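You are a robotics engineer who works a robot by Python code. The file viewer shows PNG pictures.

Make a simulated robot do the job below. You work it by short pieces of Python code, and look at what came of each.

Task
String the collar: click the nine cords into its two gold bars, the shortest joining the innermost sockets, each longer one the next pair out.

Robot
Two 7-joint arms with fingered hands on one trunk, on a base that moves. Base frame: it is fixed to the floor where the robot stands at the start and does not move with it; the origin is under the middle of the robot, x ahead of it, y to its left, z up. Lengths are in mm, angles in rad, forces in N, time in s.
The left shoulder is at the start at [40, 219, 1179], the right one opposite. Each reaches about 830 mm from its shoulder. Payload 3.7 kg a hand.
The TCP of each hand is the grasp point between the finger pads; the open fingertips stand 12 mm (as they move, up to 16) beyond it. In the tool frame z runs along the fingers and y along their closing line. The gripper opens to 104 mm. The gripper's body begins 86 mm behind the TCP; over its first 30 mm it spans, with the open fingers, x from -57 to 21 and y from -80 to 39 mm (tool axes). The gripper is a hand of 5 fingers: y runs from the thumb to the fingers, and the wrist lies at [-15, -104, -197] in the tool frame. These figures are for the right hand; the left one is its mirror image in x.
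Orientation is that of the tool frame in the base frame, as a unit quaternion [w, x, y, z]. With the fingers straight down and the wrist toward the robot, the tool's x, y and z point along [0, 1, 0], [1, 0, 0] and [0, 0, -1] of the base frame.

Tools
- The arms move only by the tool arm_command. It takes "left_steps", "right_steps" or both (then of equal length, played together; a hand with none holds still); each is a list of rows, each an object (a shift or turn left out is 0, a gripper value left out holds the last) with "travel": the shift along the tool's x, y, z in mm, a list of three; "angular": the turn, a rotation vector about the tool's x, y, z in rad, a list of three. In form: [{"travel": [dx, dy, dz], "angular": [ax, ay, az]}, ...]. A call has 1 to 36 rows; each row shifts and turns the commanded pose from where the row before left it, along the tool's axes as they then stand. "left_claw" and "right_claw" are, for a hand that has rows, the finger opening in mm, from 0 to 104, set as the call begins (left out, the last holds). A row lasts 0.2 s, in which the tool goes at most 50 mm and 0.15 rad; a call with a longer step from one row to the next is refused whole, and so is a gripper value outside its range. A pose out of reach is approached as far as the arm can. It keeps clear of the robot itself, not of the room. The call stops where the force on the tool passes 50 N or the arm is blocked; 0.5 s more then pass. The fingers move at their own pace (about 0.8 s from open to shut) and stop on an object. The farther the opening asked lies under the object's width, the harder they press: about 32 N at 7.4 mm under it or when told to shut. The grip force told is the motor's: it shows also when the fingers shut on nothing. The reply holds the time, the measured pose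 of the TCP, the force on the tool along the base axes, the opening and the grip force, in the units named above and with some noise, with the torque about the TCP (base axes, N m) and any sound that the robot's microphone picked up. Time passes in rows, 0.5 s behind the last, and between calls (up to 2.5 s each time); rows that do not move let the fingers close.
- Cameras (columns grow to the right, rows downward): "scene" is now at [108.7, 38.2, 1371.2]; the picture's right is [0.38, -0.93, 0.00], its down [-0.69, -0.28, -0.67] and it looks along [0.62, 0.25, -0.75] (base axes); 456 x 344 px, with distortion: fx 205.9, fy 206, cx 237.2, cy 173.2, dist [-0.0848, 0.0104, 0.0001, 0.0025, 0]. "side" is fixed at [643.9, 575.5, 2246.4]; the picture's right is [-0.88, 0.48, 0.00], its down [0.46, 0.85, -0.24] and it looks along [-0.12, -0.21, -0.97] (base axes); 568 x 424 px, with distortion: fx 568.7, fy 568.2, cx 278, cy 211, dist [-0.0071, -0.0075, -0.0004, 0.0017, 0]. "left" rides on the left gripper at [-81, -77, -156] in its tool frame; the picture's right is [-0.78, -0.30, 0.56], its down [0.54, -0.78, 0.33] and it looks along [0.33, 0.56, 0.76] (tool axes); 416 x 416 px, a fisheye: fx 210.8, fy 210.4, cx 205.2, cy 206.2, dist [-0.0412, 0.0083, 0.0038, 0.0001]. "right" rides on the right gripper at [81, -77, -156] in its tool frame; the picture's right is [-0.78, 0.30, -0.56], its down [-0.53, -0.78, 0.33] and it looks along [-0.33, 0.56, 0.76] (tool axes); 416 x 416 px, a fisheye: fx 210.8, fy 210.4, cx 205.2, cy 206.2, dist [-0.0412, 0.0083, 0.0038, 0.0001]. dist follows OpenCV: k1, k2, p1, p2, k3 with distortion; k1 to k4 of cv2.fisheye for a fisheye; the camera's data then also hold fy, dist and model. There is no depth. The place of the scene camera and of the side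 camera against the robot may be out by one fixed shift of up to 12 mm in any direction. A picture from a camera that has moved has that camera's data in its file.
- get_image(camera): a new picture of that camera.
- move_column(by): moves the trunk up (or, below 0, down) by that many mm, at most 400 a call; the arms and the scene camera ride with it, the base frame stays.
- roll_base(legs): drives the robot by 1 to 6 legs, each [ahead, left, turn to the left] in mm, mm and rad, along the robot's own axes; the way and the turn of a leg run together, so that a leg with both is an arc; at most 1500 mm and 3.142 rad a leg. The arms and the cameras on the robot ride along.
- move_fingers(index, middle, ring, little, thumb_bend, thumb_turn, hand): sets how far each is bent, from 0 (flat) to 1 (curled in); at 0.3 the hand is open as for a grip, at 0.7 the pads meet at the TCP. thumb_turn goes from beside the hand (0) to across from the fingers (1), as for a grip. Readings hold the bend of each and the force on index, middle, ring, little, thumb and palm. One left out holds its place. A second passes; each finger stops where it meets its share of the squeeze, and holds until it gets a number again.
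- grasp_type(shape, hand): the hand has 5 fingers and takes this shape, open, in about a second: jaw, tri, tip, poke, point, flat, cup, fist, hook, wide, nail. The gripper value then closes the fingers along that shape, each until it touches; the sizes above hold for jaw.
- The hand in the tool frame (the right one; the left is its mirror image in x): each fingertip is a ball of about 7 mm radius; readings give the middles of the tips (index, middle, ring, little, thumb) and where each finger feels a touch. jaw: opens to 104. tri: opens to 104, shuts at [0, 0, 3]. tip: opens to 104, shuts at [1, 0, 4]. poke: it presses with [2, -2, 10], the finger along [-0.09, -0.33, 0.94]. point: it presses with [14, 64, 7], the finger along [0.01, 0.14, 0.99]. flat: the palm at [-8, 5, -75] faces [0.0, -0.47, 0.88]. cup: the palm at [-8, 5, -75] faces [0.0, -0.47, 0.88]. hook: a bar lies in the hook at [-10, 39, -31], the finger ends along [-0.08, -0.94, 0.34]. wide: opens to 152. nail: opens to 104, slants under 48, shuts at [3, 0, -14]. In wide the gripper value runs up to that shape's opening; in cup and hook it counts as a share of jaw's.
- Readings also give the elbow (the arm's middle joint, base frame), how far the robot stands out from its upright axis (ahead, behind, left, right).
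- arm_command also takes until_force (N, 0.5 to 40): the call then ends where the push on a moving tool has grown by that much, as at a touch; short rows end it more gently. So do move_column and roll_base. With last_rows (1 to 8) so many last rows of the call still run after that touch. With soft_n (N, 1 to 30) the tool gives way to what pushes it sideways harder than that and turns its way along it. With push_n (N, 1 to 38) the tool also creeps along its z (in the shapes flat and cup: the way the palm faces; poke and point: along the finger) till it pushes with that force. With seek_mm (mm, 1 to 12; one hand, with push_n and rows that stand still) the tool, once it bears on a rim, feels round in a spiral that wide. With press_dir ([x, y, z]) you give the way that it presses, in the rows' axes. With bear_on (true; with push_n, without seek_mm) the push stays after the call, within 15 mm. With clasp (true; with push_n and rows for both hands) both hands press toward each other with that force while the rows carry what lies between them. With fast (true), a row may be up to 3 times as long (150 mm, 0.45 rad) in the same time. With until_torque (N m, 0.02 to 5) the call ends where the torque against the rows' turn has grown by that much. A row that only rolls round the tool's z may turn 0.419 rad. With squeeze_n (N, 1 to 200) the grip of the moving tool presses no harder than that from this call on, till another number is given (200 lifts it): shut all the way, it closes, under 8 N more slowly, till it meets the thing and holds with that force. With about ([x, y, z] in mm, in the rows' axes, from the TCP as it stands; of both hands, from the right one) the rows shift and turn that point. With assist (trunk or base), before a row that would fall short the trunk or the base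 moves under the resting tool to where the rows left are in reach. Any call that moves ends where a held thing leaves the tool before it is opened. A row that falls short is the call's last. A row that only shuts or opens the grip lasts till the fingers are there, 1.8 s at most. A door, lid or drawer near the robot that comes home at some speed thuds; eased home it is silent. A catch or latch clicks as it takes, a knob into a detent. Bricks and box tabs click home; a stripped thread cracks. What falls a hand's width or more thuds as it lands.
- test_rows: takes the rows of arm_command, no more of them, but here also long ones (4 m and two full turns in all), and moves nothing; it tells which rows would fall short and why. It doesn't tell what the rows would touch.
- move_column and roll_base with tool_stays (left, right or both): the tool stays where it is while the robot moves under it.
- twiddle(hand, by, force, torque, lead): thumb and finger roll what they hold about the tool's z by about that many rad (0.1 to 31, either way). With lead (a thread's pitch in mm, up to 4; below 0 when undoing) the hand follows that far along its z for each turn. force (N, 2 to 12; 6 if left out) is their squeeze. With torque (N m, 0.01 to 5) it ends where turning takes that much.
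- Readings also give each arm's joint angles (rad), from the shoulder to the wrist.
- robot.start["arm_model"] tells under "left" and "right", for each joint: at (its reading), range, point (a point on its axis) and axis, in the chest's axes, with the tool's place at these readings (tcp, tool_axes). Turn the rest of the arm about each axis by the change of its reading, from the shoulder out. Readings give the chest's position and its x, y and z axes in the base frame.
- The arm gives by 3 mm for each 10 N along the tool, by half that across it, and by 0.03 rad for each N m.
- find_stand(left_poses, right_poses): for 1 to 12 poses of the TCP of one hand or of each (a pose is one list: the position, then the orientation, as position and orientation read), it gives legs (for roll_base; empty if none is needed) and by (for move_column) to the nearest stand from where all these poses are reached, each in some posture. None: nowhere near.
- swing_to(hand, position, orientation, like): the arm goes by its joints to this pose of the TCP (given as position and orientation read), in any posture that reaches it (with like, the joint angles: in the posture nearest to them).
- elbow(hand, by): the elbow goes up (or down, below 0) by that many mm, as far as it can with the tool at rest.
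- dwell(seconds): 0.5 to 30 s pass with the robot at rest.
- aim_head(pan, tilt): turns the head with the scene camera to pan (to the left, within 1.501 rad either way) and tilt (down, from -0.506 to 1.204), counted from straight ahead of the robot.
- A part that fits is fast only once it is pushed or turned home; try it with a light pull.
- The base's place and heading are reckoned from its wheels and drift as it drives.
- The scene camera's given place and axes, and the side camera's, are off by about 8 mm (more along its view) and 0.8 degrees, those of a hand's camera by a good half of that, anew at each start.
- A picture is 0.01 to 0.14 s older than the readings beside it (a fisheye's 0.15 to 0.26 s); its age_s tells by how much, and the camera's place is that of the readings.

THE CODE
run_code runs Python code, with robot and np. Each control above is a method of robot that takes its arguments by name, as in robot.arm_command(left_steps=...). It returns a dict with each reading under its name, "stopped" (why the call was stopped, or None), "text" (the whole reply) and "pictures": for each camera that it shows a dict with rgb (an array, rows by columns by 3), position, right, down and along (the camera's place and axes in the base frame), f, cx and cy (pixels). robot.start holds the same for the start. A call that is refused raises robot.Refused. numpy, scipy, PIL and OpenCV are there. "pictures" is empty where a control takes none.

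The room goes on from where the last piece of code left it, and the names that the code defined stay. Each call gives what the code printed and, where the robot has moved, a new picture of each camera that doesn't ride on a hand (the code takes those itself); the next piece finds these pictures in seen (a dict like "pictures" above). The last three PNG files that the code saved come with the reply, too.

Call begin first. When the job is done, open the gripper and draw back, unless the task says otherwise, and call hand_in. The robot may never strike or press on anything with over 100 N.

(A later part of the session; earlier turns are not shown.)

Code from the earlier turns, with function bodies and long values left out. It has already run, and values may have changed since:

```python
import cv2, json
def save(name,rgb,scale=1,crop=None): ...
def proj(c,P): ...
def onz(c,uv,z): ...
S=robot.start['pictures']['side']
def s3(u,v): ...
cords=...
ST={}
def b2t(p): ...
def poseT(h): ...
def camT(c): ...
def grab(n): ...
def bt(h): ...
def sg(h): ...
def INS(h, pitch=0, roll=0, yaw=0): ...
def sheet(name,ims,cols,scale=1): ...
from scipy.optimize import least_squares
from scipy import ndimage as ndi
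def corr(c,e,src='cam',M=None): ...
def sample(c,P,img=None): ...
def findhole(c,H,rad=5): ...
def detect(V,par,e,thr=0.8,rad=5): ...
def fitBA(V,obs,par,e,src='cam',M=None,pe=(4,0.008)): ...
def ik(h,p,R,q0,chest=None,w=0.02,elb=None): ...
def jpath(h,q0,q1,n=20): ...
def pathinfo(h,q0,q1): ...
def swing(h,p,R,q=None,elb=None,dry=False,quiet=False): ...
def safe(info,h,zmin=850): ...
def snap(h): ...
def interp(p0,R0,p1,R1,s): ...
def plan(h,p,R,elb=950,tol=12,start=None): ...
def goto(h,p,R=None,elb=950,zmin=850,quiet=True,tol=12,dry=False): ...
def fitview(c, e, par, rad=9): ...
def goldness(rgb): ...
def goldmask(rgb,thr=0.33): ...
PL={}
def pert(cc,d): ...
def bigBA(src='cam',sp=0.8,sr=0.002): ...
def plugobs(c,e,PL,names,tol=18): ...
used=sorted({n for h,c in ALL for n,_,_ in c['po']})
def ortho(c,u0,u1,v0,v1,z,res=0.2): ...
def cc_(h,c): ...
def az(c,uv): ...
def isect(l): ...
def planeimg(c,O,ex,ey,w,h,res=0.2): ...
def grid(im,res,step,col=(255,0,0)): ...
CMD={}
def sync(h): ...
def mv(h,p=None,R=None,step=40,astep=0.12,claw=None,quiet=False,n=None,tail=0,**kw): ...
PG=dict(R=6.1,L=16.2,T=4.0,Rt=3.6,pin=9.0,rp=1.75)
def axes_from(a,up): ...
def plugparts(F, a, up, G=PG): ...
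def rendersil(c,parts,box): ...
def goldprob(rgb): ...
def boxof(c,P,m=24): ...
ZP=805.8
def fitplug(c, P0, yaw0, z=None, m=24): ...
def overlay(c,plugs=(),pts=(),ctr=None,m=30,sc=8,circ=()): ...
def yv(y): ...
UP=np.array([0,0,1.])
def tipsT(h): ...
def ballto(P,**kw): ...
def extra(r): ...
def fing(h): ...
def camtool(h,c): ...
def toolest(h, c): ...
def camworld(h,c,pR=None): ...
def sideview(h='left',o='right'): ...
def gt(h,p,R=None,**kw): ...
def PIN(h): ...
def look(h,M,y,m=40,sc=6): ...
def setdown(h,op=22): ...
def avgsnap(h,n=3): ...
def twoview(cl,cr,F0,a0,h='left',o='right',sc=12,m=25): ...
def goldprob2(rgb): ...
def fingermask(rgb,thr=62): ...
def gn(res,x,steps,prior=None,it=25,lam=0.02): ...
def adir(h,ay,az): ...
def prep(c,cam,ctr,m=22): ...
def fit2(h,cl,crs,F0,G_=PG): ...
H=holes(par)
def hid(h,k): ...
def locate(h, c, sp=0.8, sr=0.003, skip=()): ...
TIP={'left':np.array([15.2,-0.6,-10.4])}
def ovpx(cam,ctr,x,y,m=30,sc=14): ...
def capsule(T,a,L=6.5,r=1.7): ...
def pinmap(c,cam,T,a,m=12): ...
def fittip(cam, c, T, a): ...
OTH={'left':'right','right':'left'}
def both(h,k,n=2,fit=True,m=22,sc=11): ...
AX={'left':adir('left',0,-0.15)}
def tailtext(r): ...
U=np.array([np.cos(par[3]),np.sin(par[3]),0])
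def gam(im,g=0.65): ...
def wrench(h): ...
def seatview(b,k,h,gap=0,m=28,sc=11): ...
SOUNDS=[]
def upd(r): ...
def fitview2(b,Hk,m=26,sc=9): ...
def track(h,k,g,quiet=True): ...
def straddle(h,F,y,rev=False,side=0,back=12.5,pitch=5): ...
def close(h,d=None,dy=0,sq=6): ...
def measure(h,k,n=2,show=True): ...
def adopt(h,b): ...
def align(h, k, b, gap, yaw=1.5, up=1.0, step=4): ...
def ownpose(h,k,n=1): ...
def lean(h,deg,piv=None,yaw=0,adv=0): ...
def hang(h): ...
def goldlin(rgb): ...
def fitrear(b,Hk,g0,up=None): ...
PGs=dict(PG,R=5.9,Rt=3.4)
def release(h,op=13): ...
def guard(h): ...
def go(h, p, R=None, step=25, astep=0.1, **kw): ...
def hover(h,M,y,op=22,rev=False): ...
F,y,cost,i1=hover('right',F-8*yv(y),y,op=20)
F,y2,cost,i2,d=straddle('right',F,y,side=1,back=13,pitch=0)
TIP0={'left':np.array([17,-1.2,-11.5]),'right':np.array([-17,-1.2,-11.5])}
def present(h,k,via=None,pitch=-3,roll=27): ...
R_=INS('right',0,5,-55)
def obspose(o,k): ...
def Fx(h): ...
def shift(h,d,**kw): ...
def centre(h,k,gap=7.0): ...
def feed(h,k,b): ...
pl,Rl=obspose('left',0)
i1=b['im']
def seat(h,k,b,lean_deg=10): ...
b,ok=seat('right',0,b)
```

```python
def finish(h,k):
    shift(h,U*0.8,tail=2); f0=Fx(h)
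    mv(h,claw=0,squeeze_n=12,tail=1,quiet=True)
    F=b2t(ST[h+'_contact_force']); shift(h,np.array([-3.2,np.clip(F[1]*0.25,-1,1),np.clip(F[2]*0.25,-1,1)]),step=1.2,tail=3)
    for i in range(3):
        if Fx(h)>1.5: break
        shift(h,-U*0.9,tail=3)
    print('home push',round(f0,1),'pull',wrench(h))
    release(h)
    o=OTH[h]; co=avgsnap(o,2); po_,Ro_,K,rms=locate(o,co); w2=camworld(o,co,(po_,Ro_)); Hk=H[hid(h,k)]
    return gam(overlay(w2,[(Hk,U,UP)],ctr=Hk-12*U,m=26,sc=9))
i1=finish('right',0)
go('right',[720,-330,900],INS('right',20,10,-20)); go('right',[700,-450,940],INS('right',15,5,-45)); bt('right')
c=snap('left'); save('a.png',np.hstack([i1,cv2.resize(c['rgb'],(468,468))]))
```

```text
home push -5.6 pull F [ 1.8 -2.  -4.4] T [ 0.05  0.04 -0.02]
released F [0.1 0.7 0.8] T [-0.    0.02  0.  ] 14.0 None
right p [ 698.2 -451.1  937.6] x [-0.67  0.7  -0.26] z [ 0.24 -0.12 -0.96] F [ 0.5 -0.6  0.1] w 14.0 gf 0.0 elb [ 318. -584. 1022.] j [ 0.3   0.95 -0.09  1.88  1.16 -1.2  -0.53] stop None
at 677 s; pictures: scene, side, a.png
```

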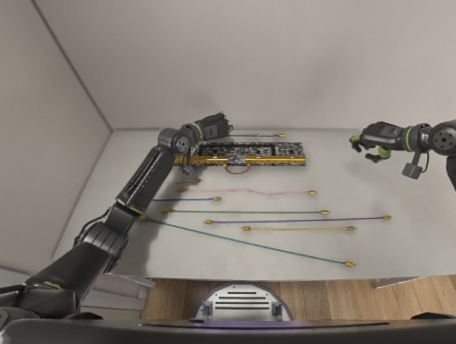

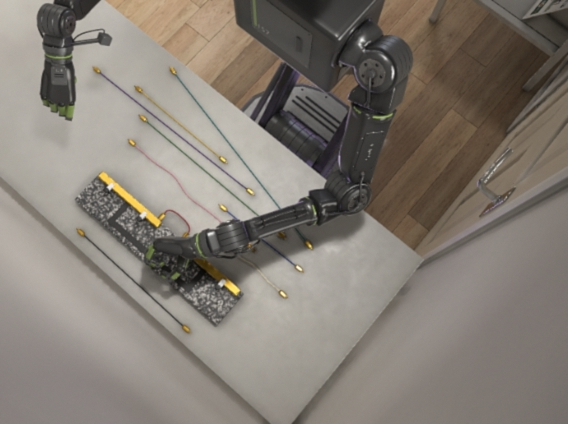

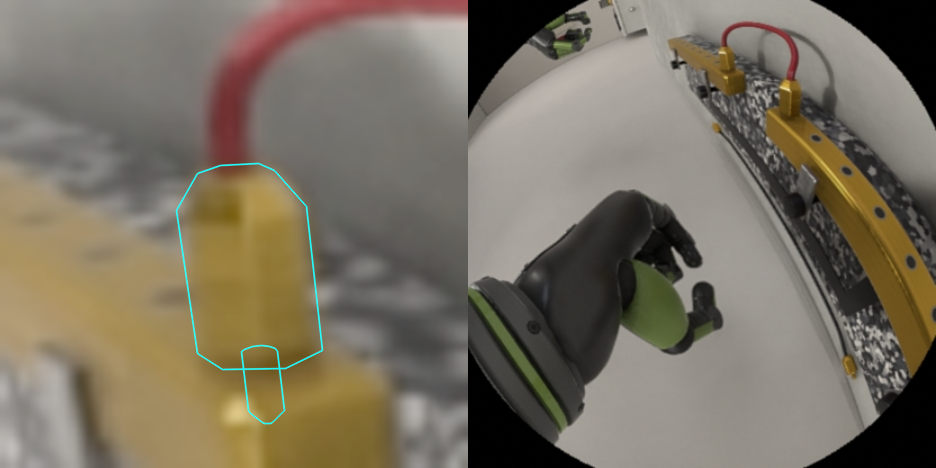

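```python
S0=camT(S); kn=[n for n in used]; uvs=[s3(*cords[n[:-1]][0 if n[-1]=='L' else 1]) for n in kn]
P3=[PL[n] for n in kn]+[np.array([676,426.7,805.8]),np.array([915,109,805.8])]; uvs+= [s3(*cords['red'][1]),s3(*cords['black'][0])]
sfit=least_squares(lambda x:np.r_[((proj(pert(S0,x),P3)-np.array(uvs))/0.4).ravel(),x[:3]/15,x[3:]/0.015],np.zeros(6),x_scale=[10,10,10,.01,.01,.01]); SC=pert(S0,sfit.x); print(sfit.fun[:-6].std()*0.4)
def topmap(name='m.png',u0=380,u1=960,v0=-620,v1=440,res=1.0):
    c=dict(SC); c['rgb']=robot.get_image(camera='side')['pictures']['side']['rgb']
    im=ortho(c,u0,u1,v0,v1,804,res).copy()
    for u in range(400,1000,50):
        if u0<u<u1: im[int((u1-u)/res),::7]=(255,0,0); cv2.putText(im,str(u),(2,int((u1-u)/res)-2),0,0.4,(200,0,0),1)
    for v in range(-600,450,50):
        if v0<v<v1:
            im[::7,int((v1-v)/res)]=(255,0,0)
            if v%100==0: cv2.putText(im,str(v),(int((v1-v)/res)+2,12),0,0.4,(200,0,0),1)
    if name: save(name,im)
    return im
for n in ('yellowL','yellowR','purpleR','tealR','blackL','blackR'):
    PL[n]=onz(SC,[s3(*cords[n[:-1]][0 if n[-1]=='L' else 1])],805.8)[0]
print({n:P[:2].round(0).tolist() for n,P in PL.items()})
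go('left',[800,120,920],INS('left',40,0,30)); go('left',[720,200,880],INS('left',10,0,80)); 
F,y,cost,i1=hover('left',np.array([699,236,ZP]),90); bt('left')
F,y2,cost,i2,d=straddle('left',F,y,back=13,pitch=0)
ims=[i1,i2]
if cost<0.3 and np.abs(d[:2]).max()<4 and not ST['stopped']:
    ims.append(close('left',d*[1,0.5,0],dy=(y2-y)/2))
sheet('a.png',ims,3,0.8); bt('left'); _=topmap(u0=500,u1=880,v0=-480,v1=300)
```

```text
0.44566855904081604
{'redL': [540.0, 432.0], 'redR': [676.0, 431.0], 'creamL': [691.0, -47.0], 'creamR': [716.0, -234.0], 'blueL': [619.0, 224.0], 'blueR': [626.0, -26.0], 'yellowL': [528.0, -113.0], 'yellowR': [527.0, -424.0], 'blackL': [915.0, 108.0], 'blackR': [910.0, -260.0], 'pinkL': [656.0, 99.0], 'pinkR': [650.0, -330.0], 'greenL': [582.0, 133.0], 'greenR': [580.0, -355.0], 'purpleL': [548.0, -2.0], 'purpleR': [560.0, -550.0], 'tealL': [558.0, 209.0], 'tealR': [425.0, -390.0]}
hover [697.  243.2 805.8] 87.4 0.059 off [-2.2  1.2 -3. ]
left p [677.1 228.1 830.6] x [-0.01  1.   -0.  ] z [-0. -0. -1.] F [-0.2  0.8 -0.4] w 21.3 gf 0.2 elb [317. 190. 898.] j [ 0.17  0.23  0.25  1.89  0.31 -1.48 -0.16] stop None
straddle [698.8 242.9 805.8] 86.4 0.053 plug off pinch (tool) [-0.1  2.1 -0. ] z 798.2 None
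z at table 792.3 w 6.2 touch [[-1.5, 3.9, -9.6], [-0.9, -6.1, -9.8]]
left p [695.7 234.3 803.8] x [0.05 1.   0.  ] z [ 0.  0. -1.] F [-0.7  0.2 -0.6] w 6.2 gf 5.8 elb [322. 198. 900.] j [ 0.19  0.25  0.24  1.76  0.36 -1.37 -0.23] stop None
at 694 s; pictures: scene, side, a.png, m.png
```

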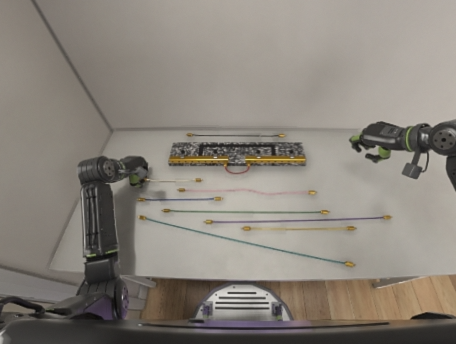

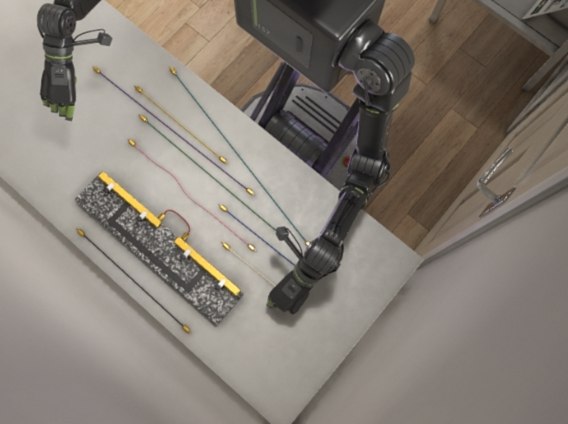

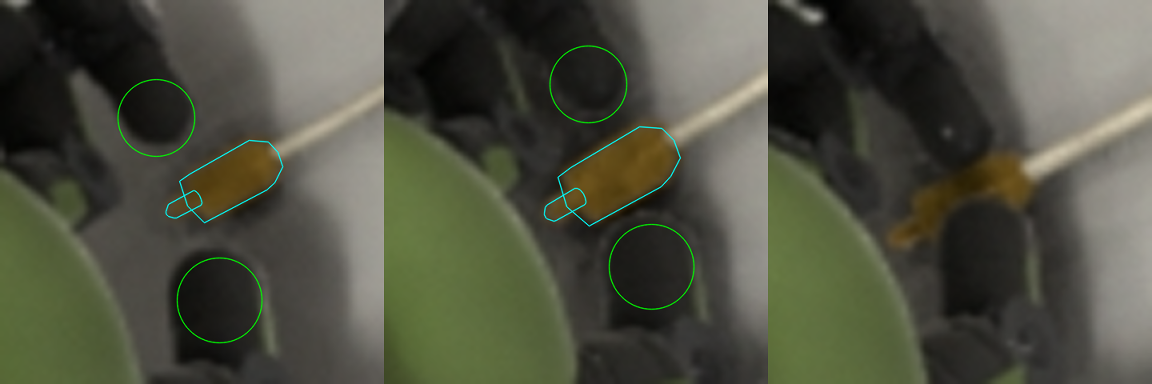

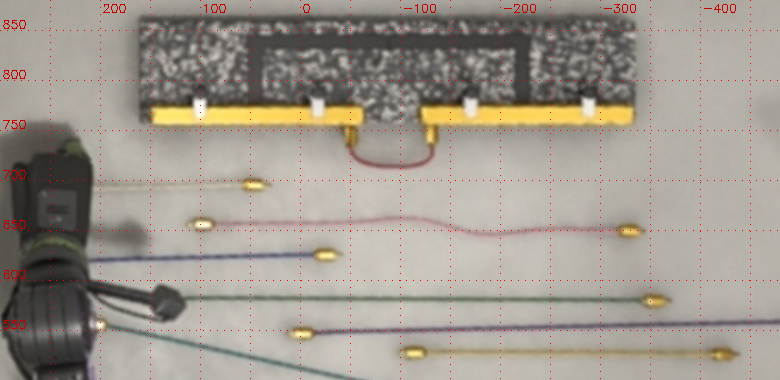

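```python
def held(h):
    t=ST.get(h+'_touch'); ok=bool(t and t[0] and t[4]) and ST[h+'_width']>1.5
    if not ok: fing(h); raise RuntimeError('plug lost')
go('left',[695,190,900],INS('left',0,10,88),step=15)
go('left',[692,80,1005],INS('left',0,20,85),step=15); held('left')
go('left',[686,-225,1020],INS('left',0,20,75),step=22); upd(robot.dwell(seconds=2)); held('left')
go('left',[686,-215,975],step=8)
go('left',[686,-140,900],INS('left',0,10,75),step=10)
go('left',[686,-70,850],step=10)
go('left',[688,-15,832],INS('left',0,5,65),step=10); held('left')
present('left',1); bt('left')
_=topmap(u0=560,u1=880,v0=-400,v1=200)
```

```text
left p [728.8 -29.2 823.3] x [ 1.   -0.02 -0.05] z [-0.06 -0.45 -0.89] F [ 0.7 -0.3 -0.4] w 6.0 gf 5.7 elb [ 476.  231. 1011.] j [ 0.86  0.44 -0.92  0.93  2.05 -1.24 -1.54] stop None
at 721 s; pictures: scene, side, m.png
```

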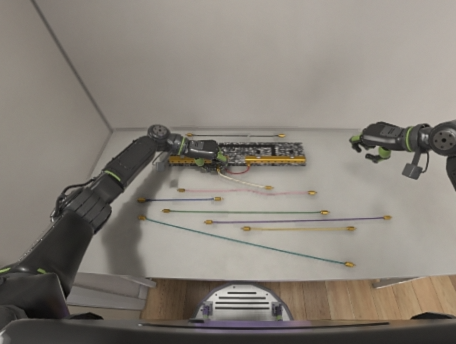

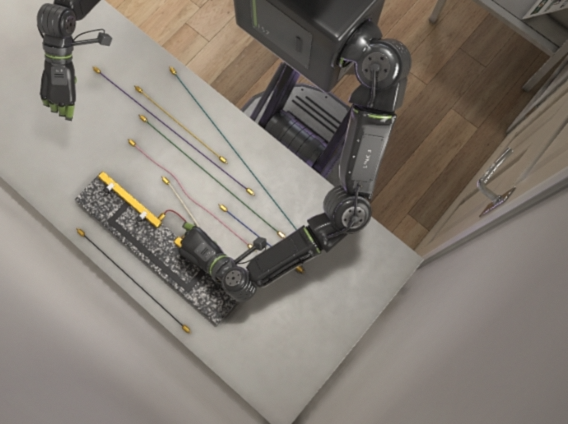

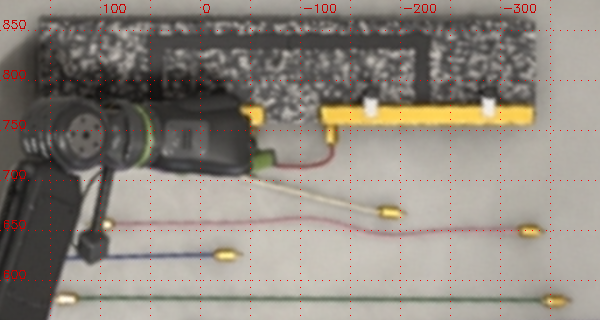

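```python
def observe(o,k):
    p,R=obspose(o,k); s=sg(o)
    go(o,p+[-50,-70*s,30],INS(o,55,0,-10*s),step=30); go(o,p,R,tail=2)
go('right',[760,-330,950],INS('right',45,5,-20),step=30)
observe('right',1); bt('right')
b=centre('left',1); save('a.png',b['im'])
```

```text
right p [ 864.5 -127.9  906.9] x [-0.43  0.03 -0.9 ] z [ 0.9  -0.05 -0.43] F [-0.5 -0.1 -0.6] w 14.0 gf 0.1 elb [ 453. -401.  967.] j [ 0.69  0.28 -0.78  1.42  0.55 -0.54 -1.18] stop None
tip-hole [-11.71  -0.28   0.48] yaw/up [2.4 4.3] L 27.8 | miss 0.03 sc 0.94 0.88 cost 6 | tool tip [ 16.   -1.3 -13.4] dir [ 0.99  0.   -0.14] | holes 3 5 ok True
tip-hole [-7.25  0.22 -0.32] yaw/up [1.6 4.4] L 27.7 | miss 0.32 sc 0.89 0.62 cost 7 | tool tip [ 15.8  -0.9 -13.5] dir [ 0.99  0.01 -0.14] | holes 3 5 ok False
MEASURE NOT OK
at 732 s; pictures: scene, side, a.png
```

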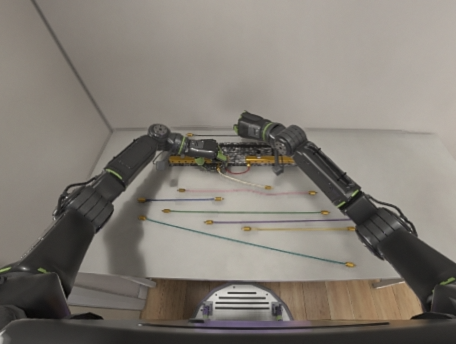

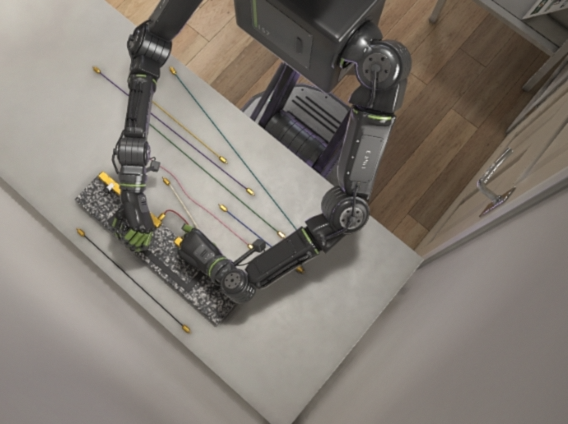

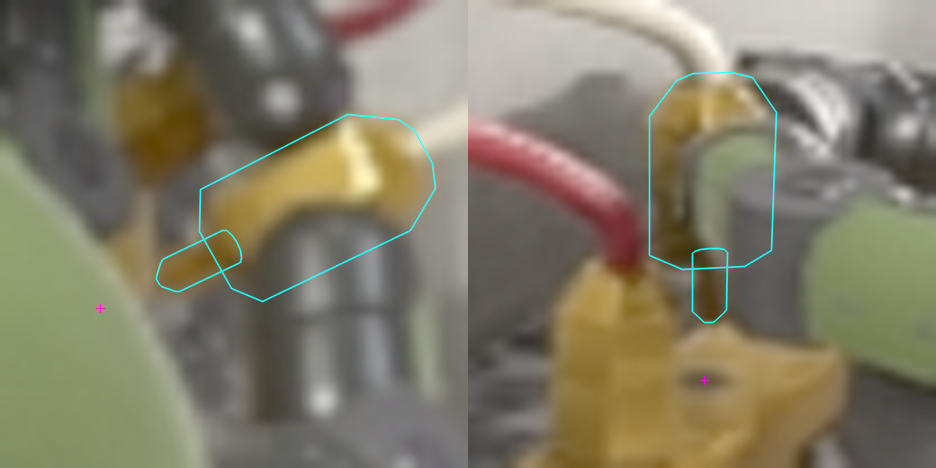

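```python
import inspect
NEIGH=[]
def fitrear(b,Hk,g0,up=None):
    up=b['R'][:,1] if up is None else up; V=[]
    P0=Hk-(g0+17)*U
    for c,cam in((b['c'],b['w']),(b['co'],b['w2'])):
        box=boxof(cam,P0,18); rgb=c['rgb'][box[1]:box[3],box[0]:box[2]]; G=goldlin(rgb); f=rgb.astype(np.float32)
        fm=((f.max(-1)<48)|(f[...,1]>f[...,0]+5))&(G<0.5)
        W=1-ndi.binary_dilation(fm,iterations=1)*(G<0.8)
        for N in NEIGH:
            W=W*(rendersil(cam,[plugparts(N,U,UP,dict(PG,R=7.8,Rt=5,T=5))[0],capsule(N-34*U,-U,L=12,r=3.5)],box)<0.3)
        V.append((cam,box,G,W))
    def geom(x):
        Rr=Hk-(x[0]+20.2)*U+np.array([0,x[1],x[2]]); piv=Hk+U*max(0,(8.2-x[0])/2); a=piv-Rr; a/=np.linalg.norm(a); return Rr+20.2*a,a,Rr
    x=np.array([g0,0,0.]); p,R=b['p'],b['R']
    hh='left' if b['w']['position'][1]>b['w2']['position'][1] else 'right'; s=sg(hh)
    th=[p+R@np.array(v) for v in([3*s,-11.5,-14.3],[2*s,-33,-21])]; ix=[p+R@np.array(v) for v in([4*s,8,-13.5],[3*s,29,-18])]
    def caps(A,B,r):
        a=(A-B)/np.linalg.norm(A-B); return capsule(A+a*r,a,L=np.linalg.norm(A-B)+r,r=r)
    occ=[rendersil(V[0][0],[caps(*th,8.3)],V[0][1]),rendersil(V[1][0],[caps(*ix,8.5)],V[1][1])]
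    for outer in range(3):
        F,a,Rr=geom(x); Ws=[]
        for (cam,box,G,W),oc in zip(V,occ):
            near=rendersil(cam,[capsule(Rr-4.5*a,-a,L=17,r=9.5)],box); cord=rendersil(cam,[capsule(Rr-9*a,-a,L=8,r=3.2)],box)
            Ws.append(W*(near>0.5)*(cord<0.3)*((oc<0.3)|(G>0.8)))
        def res(x):
            F,a,_=geom(x); return np.concatenate([((rendersil(cam,plugparts(F,a,up,PGs)[:1],box)-G)*W).ravel() for (cam,box,G,_),W in zip(V,Ws)])
        x,sd=gn(res,x,[.3,.3,.3],it=8)
    F,a,Rr=geom(x); b['F'],b['a']=F,a; b['dbg']=np.hstack([cv2.resize(np.dstack([G,G*W,W*0.5])*255,(288,288),interpolation=cv2.INTER_NEAREST).astype(np.uint8) for (_,_,G,_),W in zip(V,Ws)])
    return x,(res(x)**2).sum()
def centre(h,k,gap=10.5):
    NEIGH[:]=[H[hid(h,k-1)]] if k else []
    for i in range(3):
        b=measure(h,k)
        if not b['ok']: print('MEASURE NOT OK'); return b
        adopt(h,b); d=b['T']-H[hid(h,k)]
        if i and np.abs(d[1:]).max()<1.2: break
        shift(h,-d-gap*U)
    return b
NEIGH[:]=[H[0]]; b['T']=b['p']+b['R']@TIP['left']
b=feed('left',1,b); i1=fitview2(b,H[1]); dbg=b['dbg']
b,ok=seat('left',1,b); save('a.png',np.vstack([i1,fitview2(b,H[1])]),0.9)
```

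```text
before feed [-3.13 -0.08 -0.3 ]
  depth [ 1.12 -0.37  0.29] F [-1.7 -0.4 -0.2] T [ 0.02 -0.01  0.  ]
  depth [ 1.16 -0.31  0.24] F [-0.6 -0.5  0.1] T [-0.02 -0.02  0.03]
  depth [ 2.43 -0.68  0.26] F [-2.7 -0.5  0.1] T [-0.01  0.03  0.01]
gap 6.0 rear dv -0.7 dz -0.7 cost 6 | pinch behind front 10.7 | F [-2.5  0.4 -0.8] T [ 0.01 -0.07 -0.02] w 5.6 n 3 4
gap 5.0 rear dv -3.0 dz -2.4 cost 6 | pinch behind front 10.6 | F [-0.9 -0.9 -2.6] T [ 0.01 -0.    0.04] w 5.6 n 3 4
gap 5.8 rear dv -1.0 dz 0.2 cost 9 | pinch behind front 9.8 | F [-0.6 -1.  -1.8] T [0.02 0.05 0.02] w 5.4 n 3 4
gap 5.7 rear dv -0.9 dz -0.7 cost 8 | pinch behind front 9.8 | F [-1.1 -0.9 -2. ] T [ 0.02  0.02 -0.04] w 5.4 n 4 4
gap 4.5 rear dv -0.8 dz -1.9 cost 7 | pinch behind front 10.1 | F [-4.3 -1.4 -2. ] T [ 0.01 -0.    0.05] lever v 12 z 1 w 2.9 n 4 4
gap 4.4 rear dv -0.2 dz -1.7 cost 7 | pinch behind front 10.0 | F [-4.3 -2.3 -2.6] T [ 0.04  0.01 -0.01] lever v -2 z -2 w 2.9 n 4 4
gap 3.3 rear dv -0.4 dz -2.0 cost 9 | pinch behind front 9.8 | F [-7.7 -1.5 -2.4] T [ 0.02 -0.01 -0.01] lever v -1 z 1 w 3.0 n 4 4
gap 2.9 rear dv -0.5 dz -1.8 cost 10 | pinch behind front 10.1 | F [-6.6 -2.1 -2.5] T [0.02 0.   0.03] lever v 5 z -0 w 3.0 n 3 4
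gap 2.4 rear dv -0.6 dz -1.0 cost 12 | pinch behind front 9.6 | F [-8.2 -1.8 -3.2] T [-0.02  0.04  0.04] lever v 5 z -5 w 2.9 n 3 4
   SOUND: heard: snap
gap -0.4 rear dv -0.3 dz -0.5 cost 12 | pinch behind front 9.6 | F [-5.4 -4.4 -3.4] T [-0.01 -0.03 -0.01] lever v -2 z 5 w 2.6 n 3 4
hand [ 3.   5.9 27. ] snapped True
at 752 s; pictures: scene, side, a.png
```

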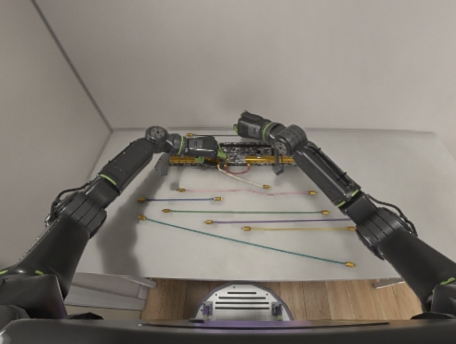

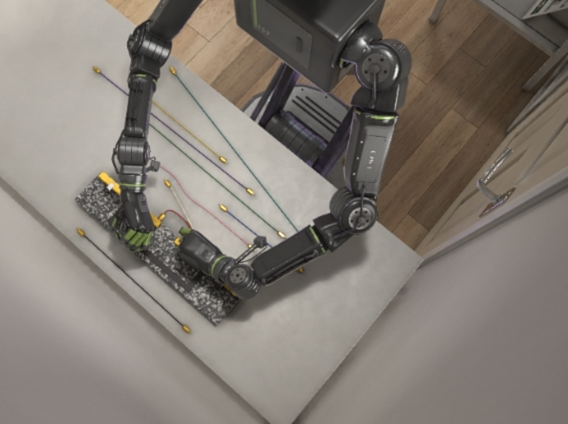

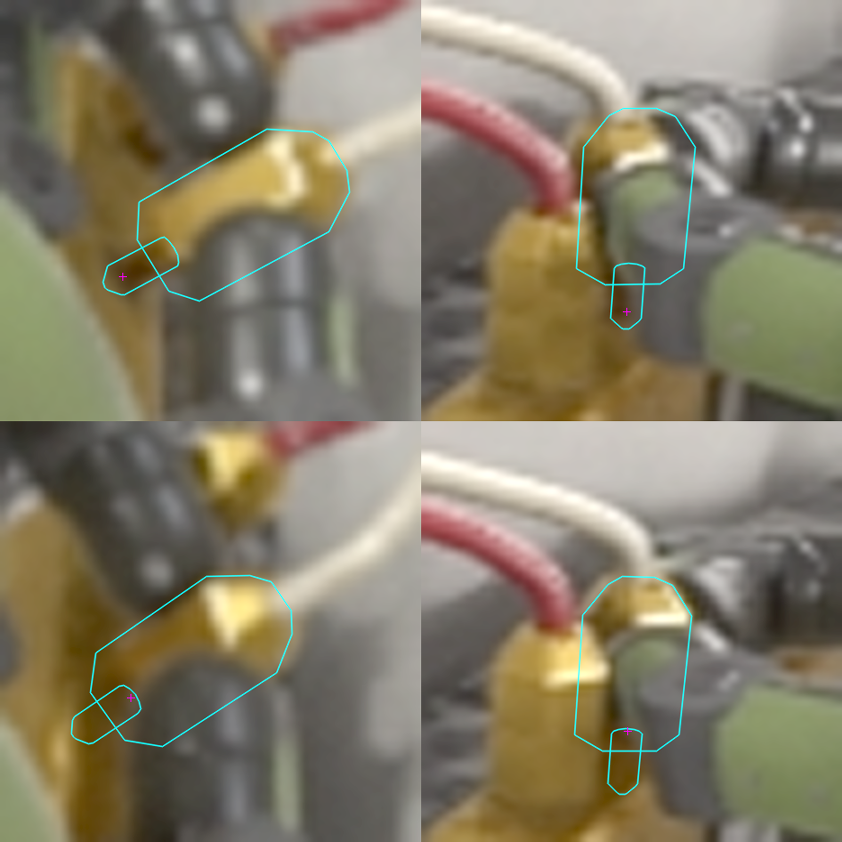

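```python
def wait(o,k):
    p,R=obspose(o,k); s=sg(o); go(o,p+[-50,-70*s,30],INS(o,55,0,-10*s),step=30)
def findplug(P,y):
    c=dict(SC); c['rgb']=robot.get_image(camera='side')['pictures']['side']['rgb']
    m=goldmask(c['rgb'],0.25); lab,n=ndi.label(m); cen=np.array(ndi.center_of_mass(m,lab,range(1,n+1)))[:,::-1]; ar=ndi.sum(m,lab,range(1,n+1))
    Pw=onz(c,cen,ZP); d=np.linalg.norm(Pw[:,:2]-np.array(P[:2]),axis=1)+1e3*((ar<12)|(ar>90)); j=d.argmin(); print('side camera plug',Pw[j].round(0),'off',d[j].round(0)); return Pw[j]
i0=finish('left',1)
go('right',[780,-260,940],INS('right',40,0,-35),step=30)
go('left',[735,10,910],INS('left',25,12,5)); wait('left',1)
M=findplug([670,-178],0)
go('right',[690,-230,900],INS('right',10,0,-80),step=30)
F,y,cost,i1=hover('right',M,-105,op=20)
if cost>0.15 or abs(y+105)>8: F,y,cost,i1=hover('right',F-8*yv(y),y,op=20)
save('a.png',np.hstack([cv2.resize(i0,(480,480)),i1]),0.9); bt('right')
```

```text
home push -6.5 pull F [ 3.7 -2.1 -2.7] T [-0.01  0.05  0.05] lever v -14 z 13
released F [-0.   0.8 -0.5] T [0.02 0.01 0.02] 14.1 None
side camera plug [ 672. -175.  806.] off 4.0
hover [ 670.7 -184.8  805.8] -101.9 0.075 off [-1.1  0.6 -0. ]
right p [ 655.5 -160.7  834.2] x [ 0.27  0.96 -0.  ] z [ 0. -0. -1.] F [ 0.1  0.6 -0.3] w 19.8 gf 0.1 elb [ 371. -344.  903.] j [ 0.36  0.1  -0.73  1.9  -0.23 -1.74  0.92] stop None
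at 775 s; pictures: scene, side, a.png
```

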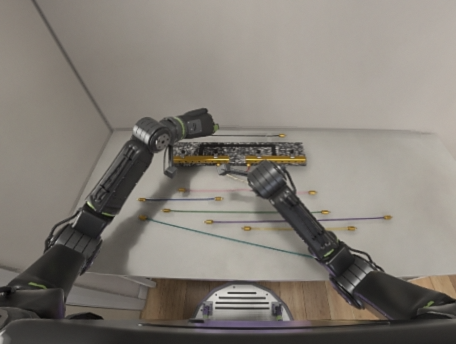

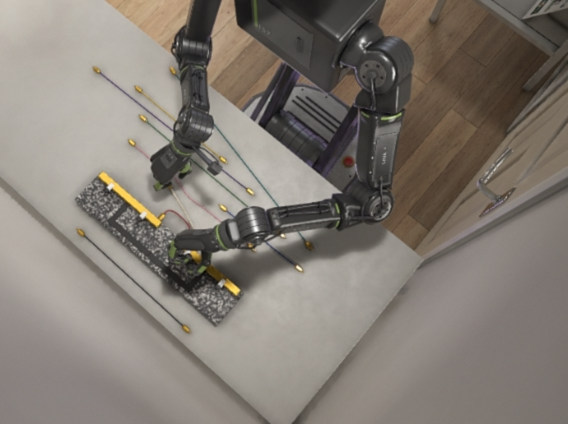

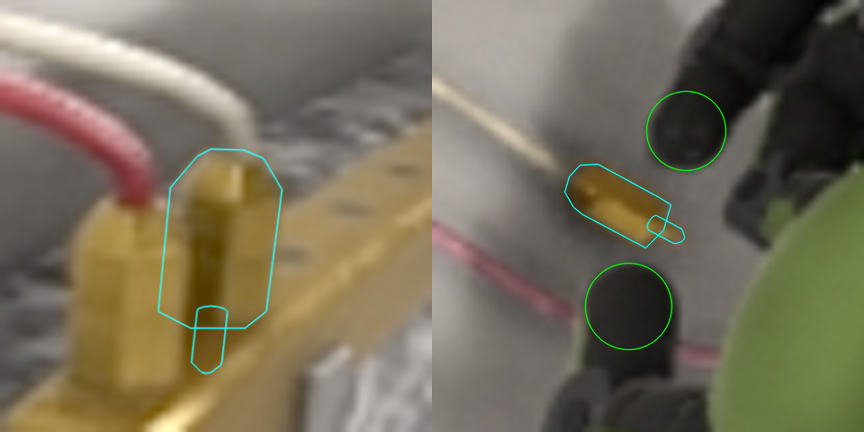

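```python
def guard(h):
    e=b2t(ST[h+'_elbow'])
    if h=='left' and e[1]>312 and e[2]>955: upd(robot.elbow(hand=h,by=float(-min(90,e[2]-945))))
    elif e[2]>1035: upd(robot.elbow(hand=h,by=float(-(e[2]-975))))
    elif e[2]<912 and (h=='right' or e[1]<240): upd(robot.elbow(hand=h,by=float(935-e[2])))
    e=b2t(ST[h+'_elbow'])
    if (h=='left' and e[1]>352) or e[2]<888: print('ELBOW WARNING',h,e.round(0)); raise RuntimeError('elbow')
def pickup(h,F,y,side=0,back=13):
    F2,y2,cost,i2,d=straddle(h,F,y,back=back,pitch=0,side=side)
    if not(cost<0.3 and np.abs(d[:2]).max()<4.5 and not ST['stopped']): save('a.png',i2); raise RuntimeError('straddle not good')
    i3=close(h,(d-[0,side,0])*[1,0.5,0],dy=np.clip((y2-y)/2,-4,4)); save('a.png',np.hstack([i2,i3]),0.7); held(h); return np.hstack([i2,i3])
guard('right')
ip=pickup('right',F,y,side=-1)
R_=CMD['right'][1]
go('right',np.array([680,-160,836.])-R_@PIN('right'),step=10)
R_=INS('right',0,5,-55); go('right',np.array([695,-150,838.])-R_@PIN('right'),R_); held('right')
present('right',1); observe('left',1)
b=centre('right',1); save('b.png',b['im'],0.9)
```

```text
straddle [ 670.1 -184.9  805.8] -101.3 0.078 plug off pinch (tool) [-0.7 -1.4 -0. ] z 797.4 None
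z at table 793.7 w 5.2 touch [[1.8, 4.2, -8.3], [2.9, -7.1, -10.4]]
tip-hole [-11.84  -1.49  -1.83] yaw/up [-0.2  2.4] L 28.3 | miss 0.22 sc 0.92 0.89 cost 4 | tool tip [-16.6  -2.3 -12.5] dir [-1.    0.02 -0.09] | holes 4 4 ok True
tip-hole [-11.21  -0.36  -0.15] yaw/up [-1.2  1.9] L 28.0 | miss 0.06 sc 0.94 0.86 cost 4 | tool tip [-16.2  -2.5 -12.1] dir [-1.   -0.   -0.09] | holes 4 4 ok True
at 798 s; pictures: scene, side, a.png, b.png
```

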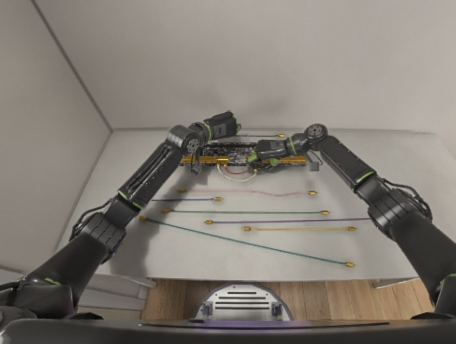

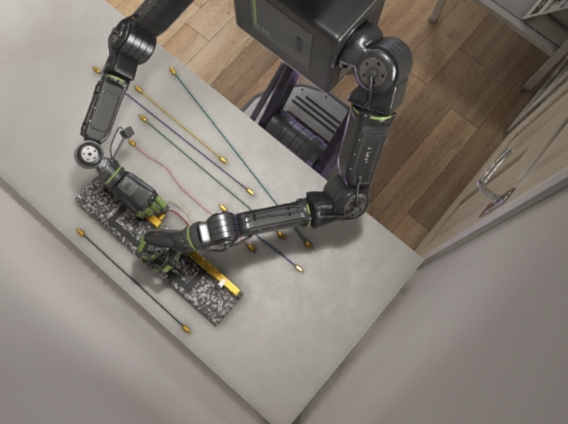

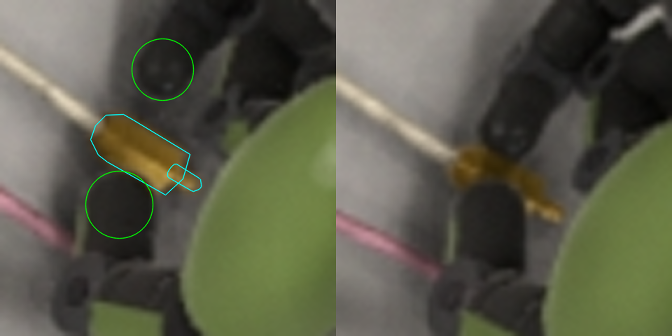

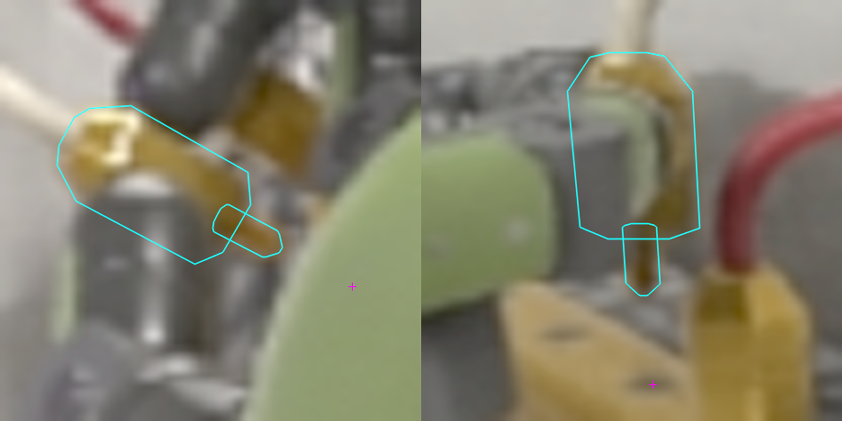

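```python
LOG=[]
def track(h,k,g):
    o=OTH[h]; c=snap(h); F=b2t(ST[h+'_contact_force']); co=grab(o); co['tp'],co['tR']=poseT(o)
    p,R,K,rms=locate(h,c); po_,Ro_,Ko,rmo=locate(o,co)
    b=dict(c=c,co=co,w=camworld(h,c,(p,R)),w2=camworld(o,co,(po_,Ro_)),p=p,R=R)
    Hk=H[hid(h,k)]; x,cost=fitrear(b,Hk,g); b['x']=x; b['cost']=cost; b['Fc']=F
    pin=p+R@np.array([3.*sg(h),-2,-9.5]); b['hd']=(Hk-pin)@U
    print(f'  gap {x[0]:.1f} ({x[1]:.1f},{x[2]:.1f}) back {(b["F"]-pin)@U:.1f} F {F[0]:.1f},{F[1]:.1f},{F[2]:.1f} n{len(K)},{len(Ko)}')
    return b
def lat(b,gain,lim):
    c=-np.clip(gain*b['x'],-lim,lim)*[0,1,1]; F=b['Fc']
    for i in(1,2):
        if F[i]*c[i]<0 and abs(F[i])>2.6: c[i]=0
        if abs(F[i])>4.2: c[i]=0.1*F[i]
    return c
def seat(h,k,b,lean_deg=10):
    n0=len(SOUNDS); piv=TIP[h]-AX[h]*20
    snapped=lambda: any('snap' in s for t,s in SOUNDS[n0:])
    if b['x'][0]>6.9: print('NOT IN THE MOUTH'); return b,False
    for i in range(2):
        lean(h,lean_deg/2,piv=piv,adv=0.25); b=track(h,k,b['x'][0])
        if b['x'][0]>7.3: print('CAME OUT'); return b,False
        shift(h,lat(b,0.45,1.2)+U*(0.5 if b['Fc'][0]>-1 else 0))
    for i in range(4):
        b=track(h,k,b['x'][0])
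        if b['x'][0]>7.3: print('CAME OUT'); return b,False
        if np.abs(b['x'][1:]).max()<1.2: break
        shift(h,lat(b,0.5,1.2)+U*(0.4 if b['Fc'][0]>-1 else 0))
    mv(h,claw=0,squeeze_n=27,tail=2,quiet=True)
    for i in range(13):
        shift(h,U*1.3+lat(b,0.3,0.5),tail=2)
        b=track(h,k,b['x'][0])
        if snapped() or b['Fc'][0]<-16 or b['x'][0]>7.3: break
    print('hand',hang(h),'snapped',snapped()); return b,snapped()
def insert(h,k,b):
    b=feed(h,k,b); b,ok=seat(h,k,b); im=fitview2(b,H[hid(h,k)])
    if ok:
        LOG.append((h,k,ST['t'])); im=np.hstack([im,finish(h,k)])
    save('a.png',im,0.75); return b,ok
b,ok=insert('right',1,b)
```

```text
before feed [-2.31  0.06  0.03]
  depth [-0.76 -0.13  0.11] F [-0.2 -0.3  0.2] T [-0.01  0.   -0.02]
  depth [0.77 0.75 0.35] F [-0.6 -0.1 -1.3] T [-0.   -0.03 -0.02]
  depth [1.63 0.2  0.14] F [-2.  -0.4  0.4] T [-0.   -0.01 -0.01]
  gap 6.1 (1.3,-1.0) back 11.5 F -2.1,1.7,0.7 n4,2
  gap 6.4 (2.0,-0.5) back 11.4 F -0.4,0.9,-1.0 n4,2
  gap 5.8 (0.1,-0.7) back 11.1 F -1.8,0.7,-2.0 n4,2
  gap 6.0 (-0.5,-0.2) back 10.9 F -3.2,0.1,-1.8 n4,2
  gap 4.9 (1.7,-1.6) back 11.2 F -2.8,1.3,-2.2 n4,2
  gap 4.3 (1.0,-1.3) back 11.1 F -5.0,2.2,-2.1 n4,2
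  gap 3.8 (1.5,-0.9) back 11.0 F -6.8,1.6,-3.4 n4,2
  gap 2.9 (1.1,-1.3) back 10.8 F -7.5,3.0,-3.8 n4,2
  gap 0.9 (0.8,-1.2) back 11.0 F -5.6,3.3,-3.3 n4,2
  gap 0.5 (0.9,-0.9) back 11.0 F -5.6,2.7,-3.4 n4,2
   SOUND: heard: snap
  gap -0.9 (0.8,-1.2) back 10.9 F -6.8,1.9,-1.9 n4,2
hand [-2.8  6.  26.7] snapped True
home push -7.7 pull F [ 2.8  0.3 -1.8] T [ 0.06  0.07 -0.01]
released F [ 0.4 -0.4 -0.1] T [-0.04 -0.   -0.01] 13.7 None
at 833 s; pictures: scene, side, a.png
```

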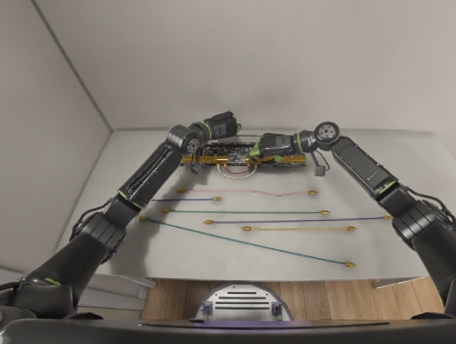

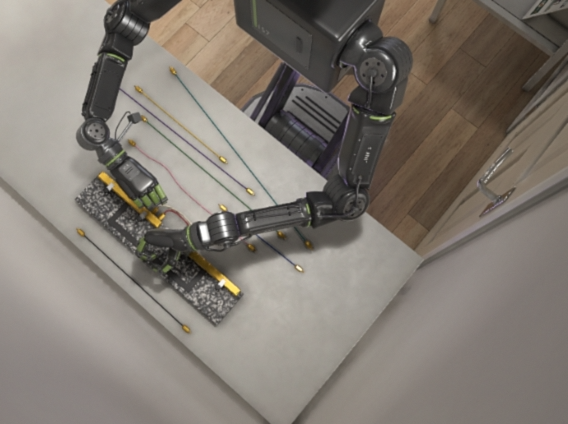

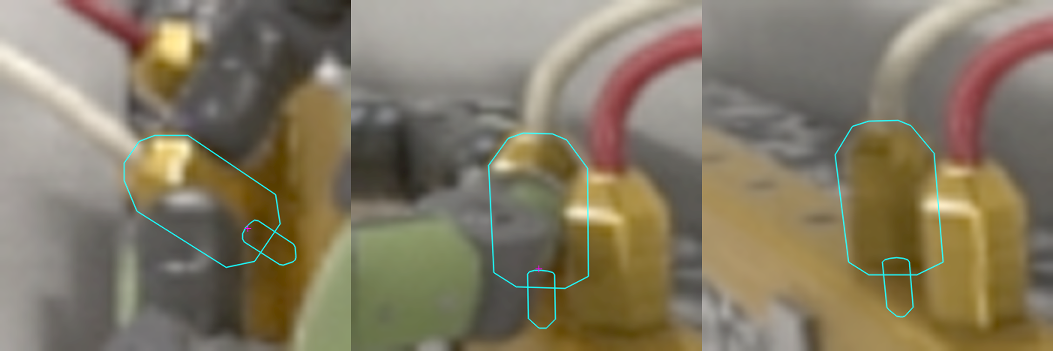

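```python
for zc in (1196,1140,1090):
    for h in ('left','right'):
        out=[]
        for k in (2,5,8):
            Ri=INS(h,-3,27,0); p=H[hid(h,k)]+[3,0,0]-Ri@TIP0[h]
            q,er,pts=ik(h,p,Ri,[0.8,0.4,-0.8,0.9,2,-1.2,-1.5],[207,-107,zc],elb=960); out.append((k,round(q[3],2),round(er,1),pts[3].round(0).tolist()))
        print(zc,h,out)
go('right',[735,-230,910],INS('right',25,12,-5)); wait('right',2); go('right',CMD['right'][0]+[-30,-100,10])
go('left',[800,90,930],INS('left',40,0,30),step=30); go('left',[690,190,890],INS('left',10,0,85),step=30)
F,y,cost,i1=hover('left',PL['blueL'],92); guard('left'); bt('left')
ip=pickup('left',F,y); bt('left')
```

```text
1196 left [(2, np.float64(0.76), np.float64(0.0), [477.0, 145.0, 982.0]), (5, np.float64(0.62), np.float64(0.0), [485.0, 180.0, 1001.0]), (8, np.float64(0.19), np.float64(0.7), [512.0, 217.0, 1061.0])]
1196 right [(2, np.float64(0.79), np.float64(0.0), [476.0, -362.0, 980.0]), (5, np.float64(0.72), np.float64(0.0), [480.0, -376.0, 987.0]), (8, np.float64(0.53), np.float64(0.0), [493.0, -404.0, 1012.0])]
1140 left [(2, np.float64(0.96), np.float64(0.0), [478.0, 229.0, 960.0]), (5, np.float64(0.85), np.float64(0.0), [473.0, 238.0, 960.0]), (8, np.float64(0.64), np.float64(0.0), [488.0, 223.0, 971.0])]
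1140 right [(2, np.float64(0.99), np.float64(0.0), [486.0, -431.0, 960.0]), (5, np.float64(0.93), np.float64(0.0), [477.0, -451.0, 960.0]), (8, np.float64(0.79), np.float64(0.0), [477.0, -452.0, 961.0])]
1090 left [(2, np.float64(1.08), np.float64(0.0), [488.0, 268.0, 960.0]), (5, np.float64(0.98), np.float64(0.0), [476.0, 285.0, 960.0]), (8, np.float64(0.8), np.float64(0.0), [474.0, 287.0, 960.0])]
1090 right [(2, np.float64(1.1), np.float64(0.0), [500.0, -467.0, 960.0]), (5, np.float64(1.05), np.float64(0.0), [485.0, -492.0, 960.0]), (8, np.float64(0.92), np.float64(0.0), [476.0, -505.0, 960.0])]
hover [620.8 231.9 805.8] 90.9 0.074 off [-1.5  2.   1. ]
left p [598.1 216.2 835.1] x [-0.04  1.    0.  ] z [-0.  0. -1.] F [-0.4  0.6 -0.5] w 21.9 gf 0.1 elb [226. 274. 924.] j [-0.14  0.53  0.13  2.18  0.45 -1.38  0.23] stop None
straddle [621.  231.8 805.8] 89.5 0.063 plug off pinch (tool) [-0.6  0.8 -0. ] z 798.8 None
z at table 794.0 w 5.8 touch [[-0.9, 3.4, -8.9], [-3.2, -6.8, -10.4]]
left p [620.9 222.1 803.2] x [-0.01  1.    0.  ] z [-0.  0. -1.] F [-0.6 -0.1 -0.2] w 5.8 gf 5.9 elb [235. 272. 922.] j [-0.11  0.52  0.09  2.04  0.45 -1.27  0.17] stop None
at 861 s; pictures: scene, side, a.png
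```

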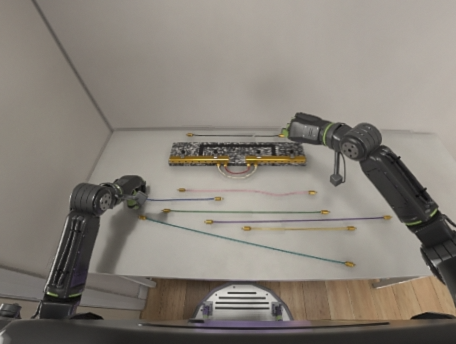

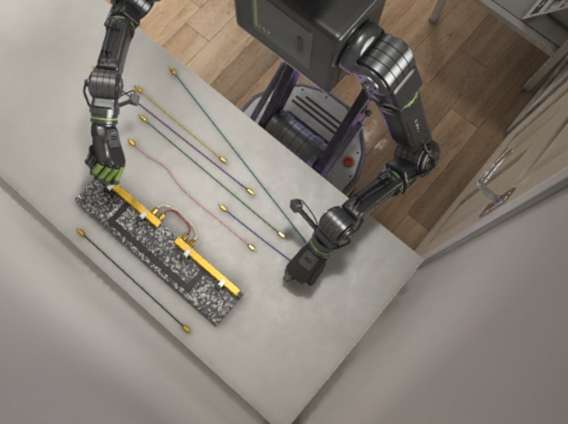

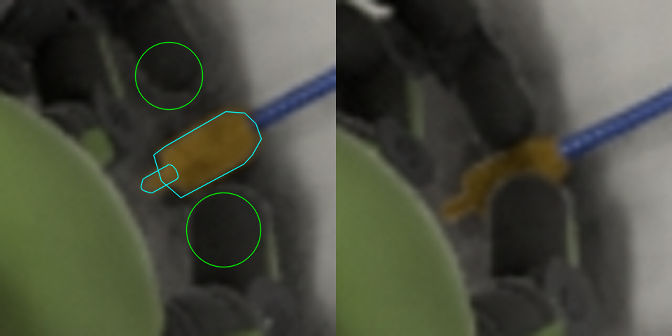

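```python
import inspect
topmap('m.png'); bt('left'); bt('right'); fing('left')
```

```text
left p [620.9 222.1 803.2] x [-0.01  1.    0.  ] z [-0.  0. -1.] F [-0.6 -0.1 -0.2] w 5.8 gf 5.9 elb [235. 272. 922.] j [-0.11  0.52  0.09  2.04  0.45 -1.27  0.17] stop None
right p [ 787.9 -273.1  946.9] x [-0.56  0.09 -0.82] z [ 0.81 -0.14 -0.57] F [ 0.5 -0.7 -0.1] w 13.9 gf 0.1 elb [ 390. -514.  986.] j [ 0.54  0.67 -0.57  1.88  0.75 -0.83 -1.04] stop None
{'width': 5.8, 'finger_force': 5.9, 'shape': 'nail', 'bend': [0.75, 1.0, 1.0, 1.0, 0.5, 1.0], 'finger forces': [4.9, 0.1, 0.0, 0.0, 4.9, 0.1], 'touch': [[-1.0, 4.4, -8.9], None, None, None, [-3.0, -7.6, -10.0]]} [[-4.0, 8.8, -14.4], [-2.9, -11.6, -15.7]]
at 861 s; pictures: m.png
```

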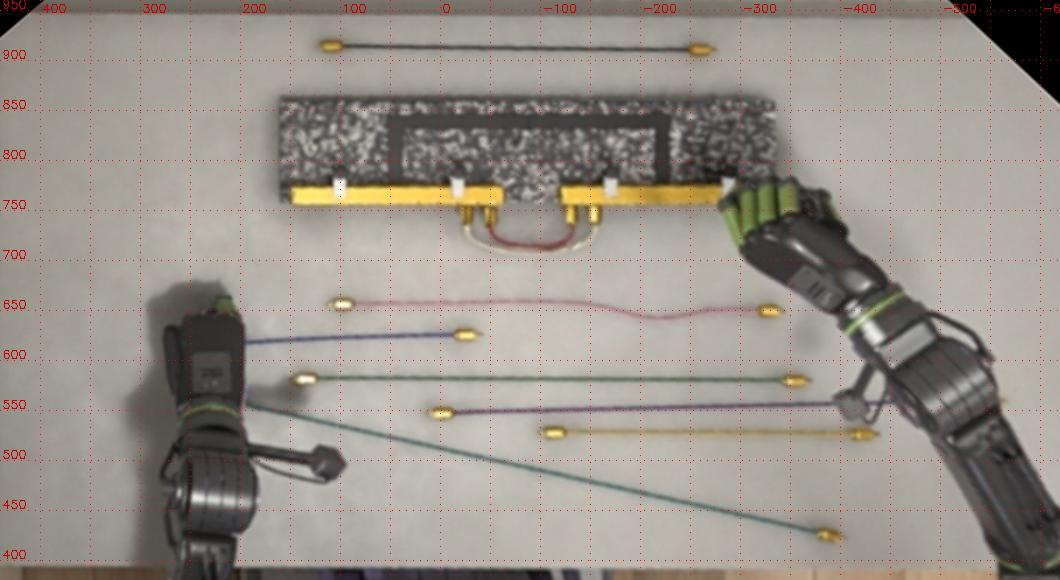

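```python
h='left';k=2
def pin_go(h,P,R,**kw): return go(h,np.array(P,float)-R@PIN(h),R,**kw)
pin_go(h,[622,205,850],INS(h,0,0,90),step=12); held(h)
pin_go(h,[625,130,880],INS(h,0,0,90),step=20); held(h)
pin_go(h,[640,50,870],INS(h,0,3,80),step=20); held(h)
pin_go(h,[688,H[k][1]+7,845],INS(h,0,5,65),step=15); held(h)
present(h,k); held(h); bt(h)
observe('right',k); bt('right')
b=centre(h,k); save('a.png',b['im']); topmap('m.png',560,900,-340,260,0.7)
```

```text
left p [726.1  -6.  818.9] x [ 1.   -0.03 -0.05] z [-0.05 -0.45 -0.89] F [0.7 0.2 0. ] w 5.5 gf 6.0 elb [465. 221. 989.] j [ 0.76  0.39 -0.62  0.92  1.8  -1.4  -1.54] stop None
right p [ 865.4 -105.9  906.2] x [-0.42  0.01 -0.91] z [ 0.91 -0.05 -0.42] F [ 0.7  0.4 -0.2] w 13.9 gf 0.2 elb [ 460. -388.  970.] j [ 0.72  0.24 -0.82  1.38  0.5  -0.53 -1.14] stop None
tip-hole [-13.91   1.67  -3.32] yaw/up [3.1 4.1] L 27.2 | miss 0.21 sc 0.94 0.90 cost 7 | tool tip [ 15.9  -2.4 -13.1] dir [ 0.99 -0.02 -0.14] | holes 3 4 ok True
tip-hole [-10.29  -0.78   0.78] yaw/up [4.  5.1] L 27.3 | miss 0.13 sc 0.94 0.81 cost 7 | tool tip [ 16.4  -1.9 -12.7] dir [ 0.99 -0.03 -0.17] | holes 3 3 ok True
at 881 s; pictures: scene, side, a.png, m.png
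```

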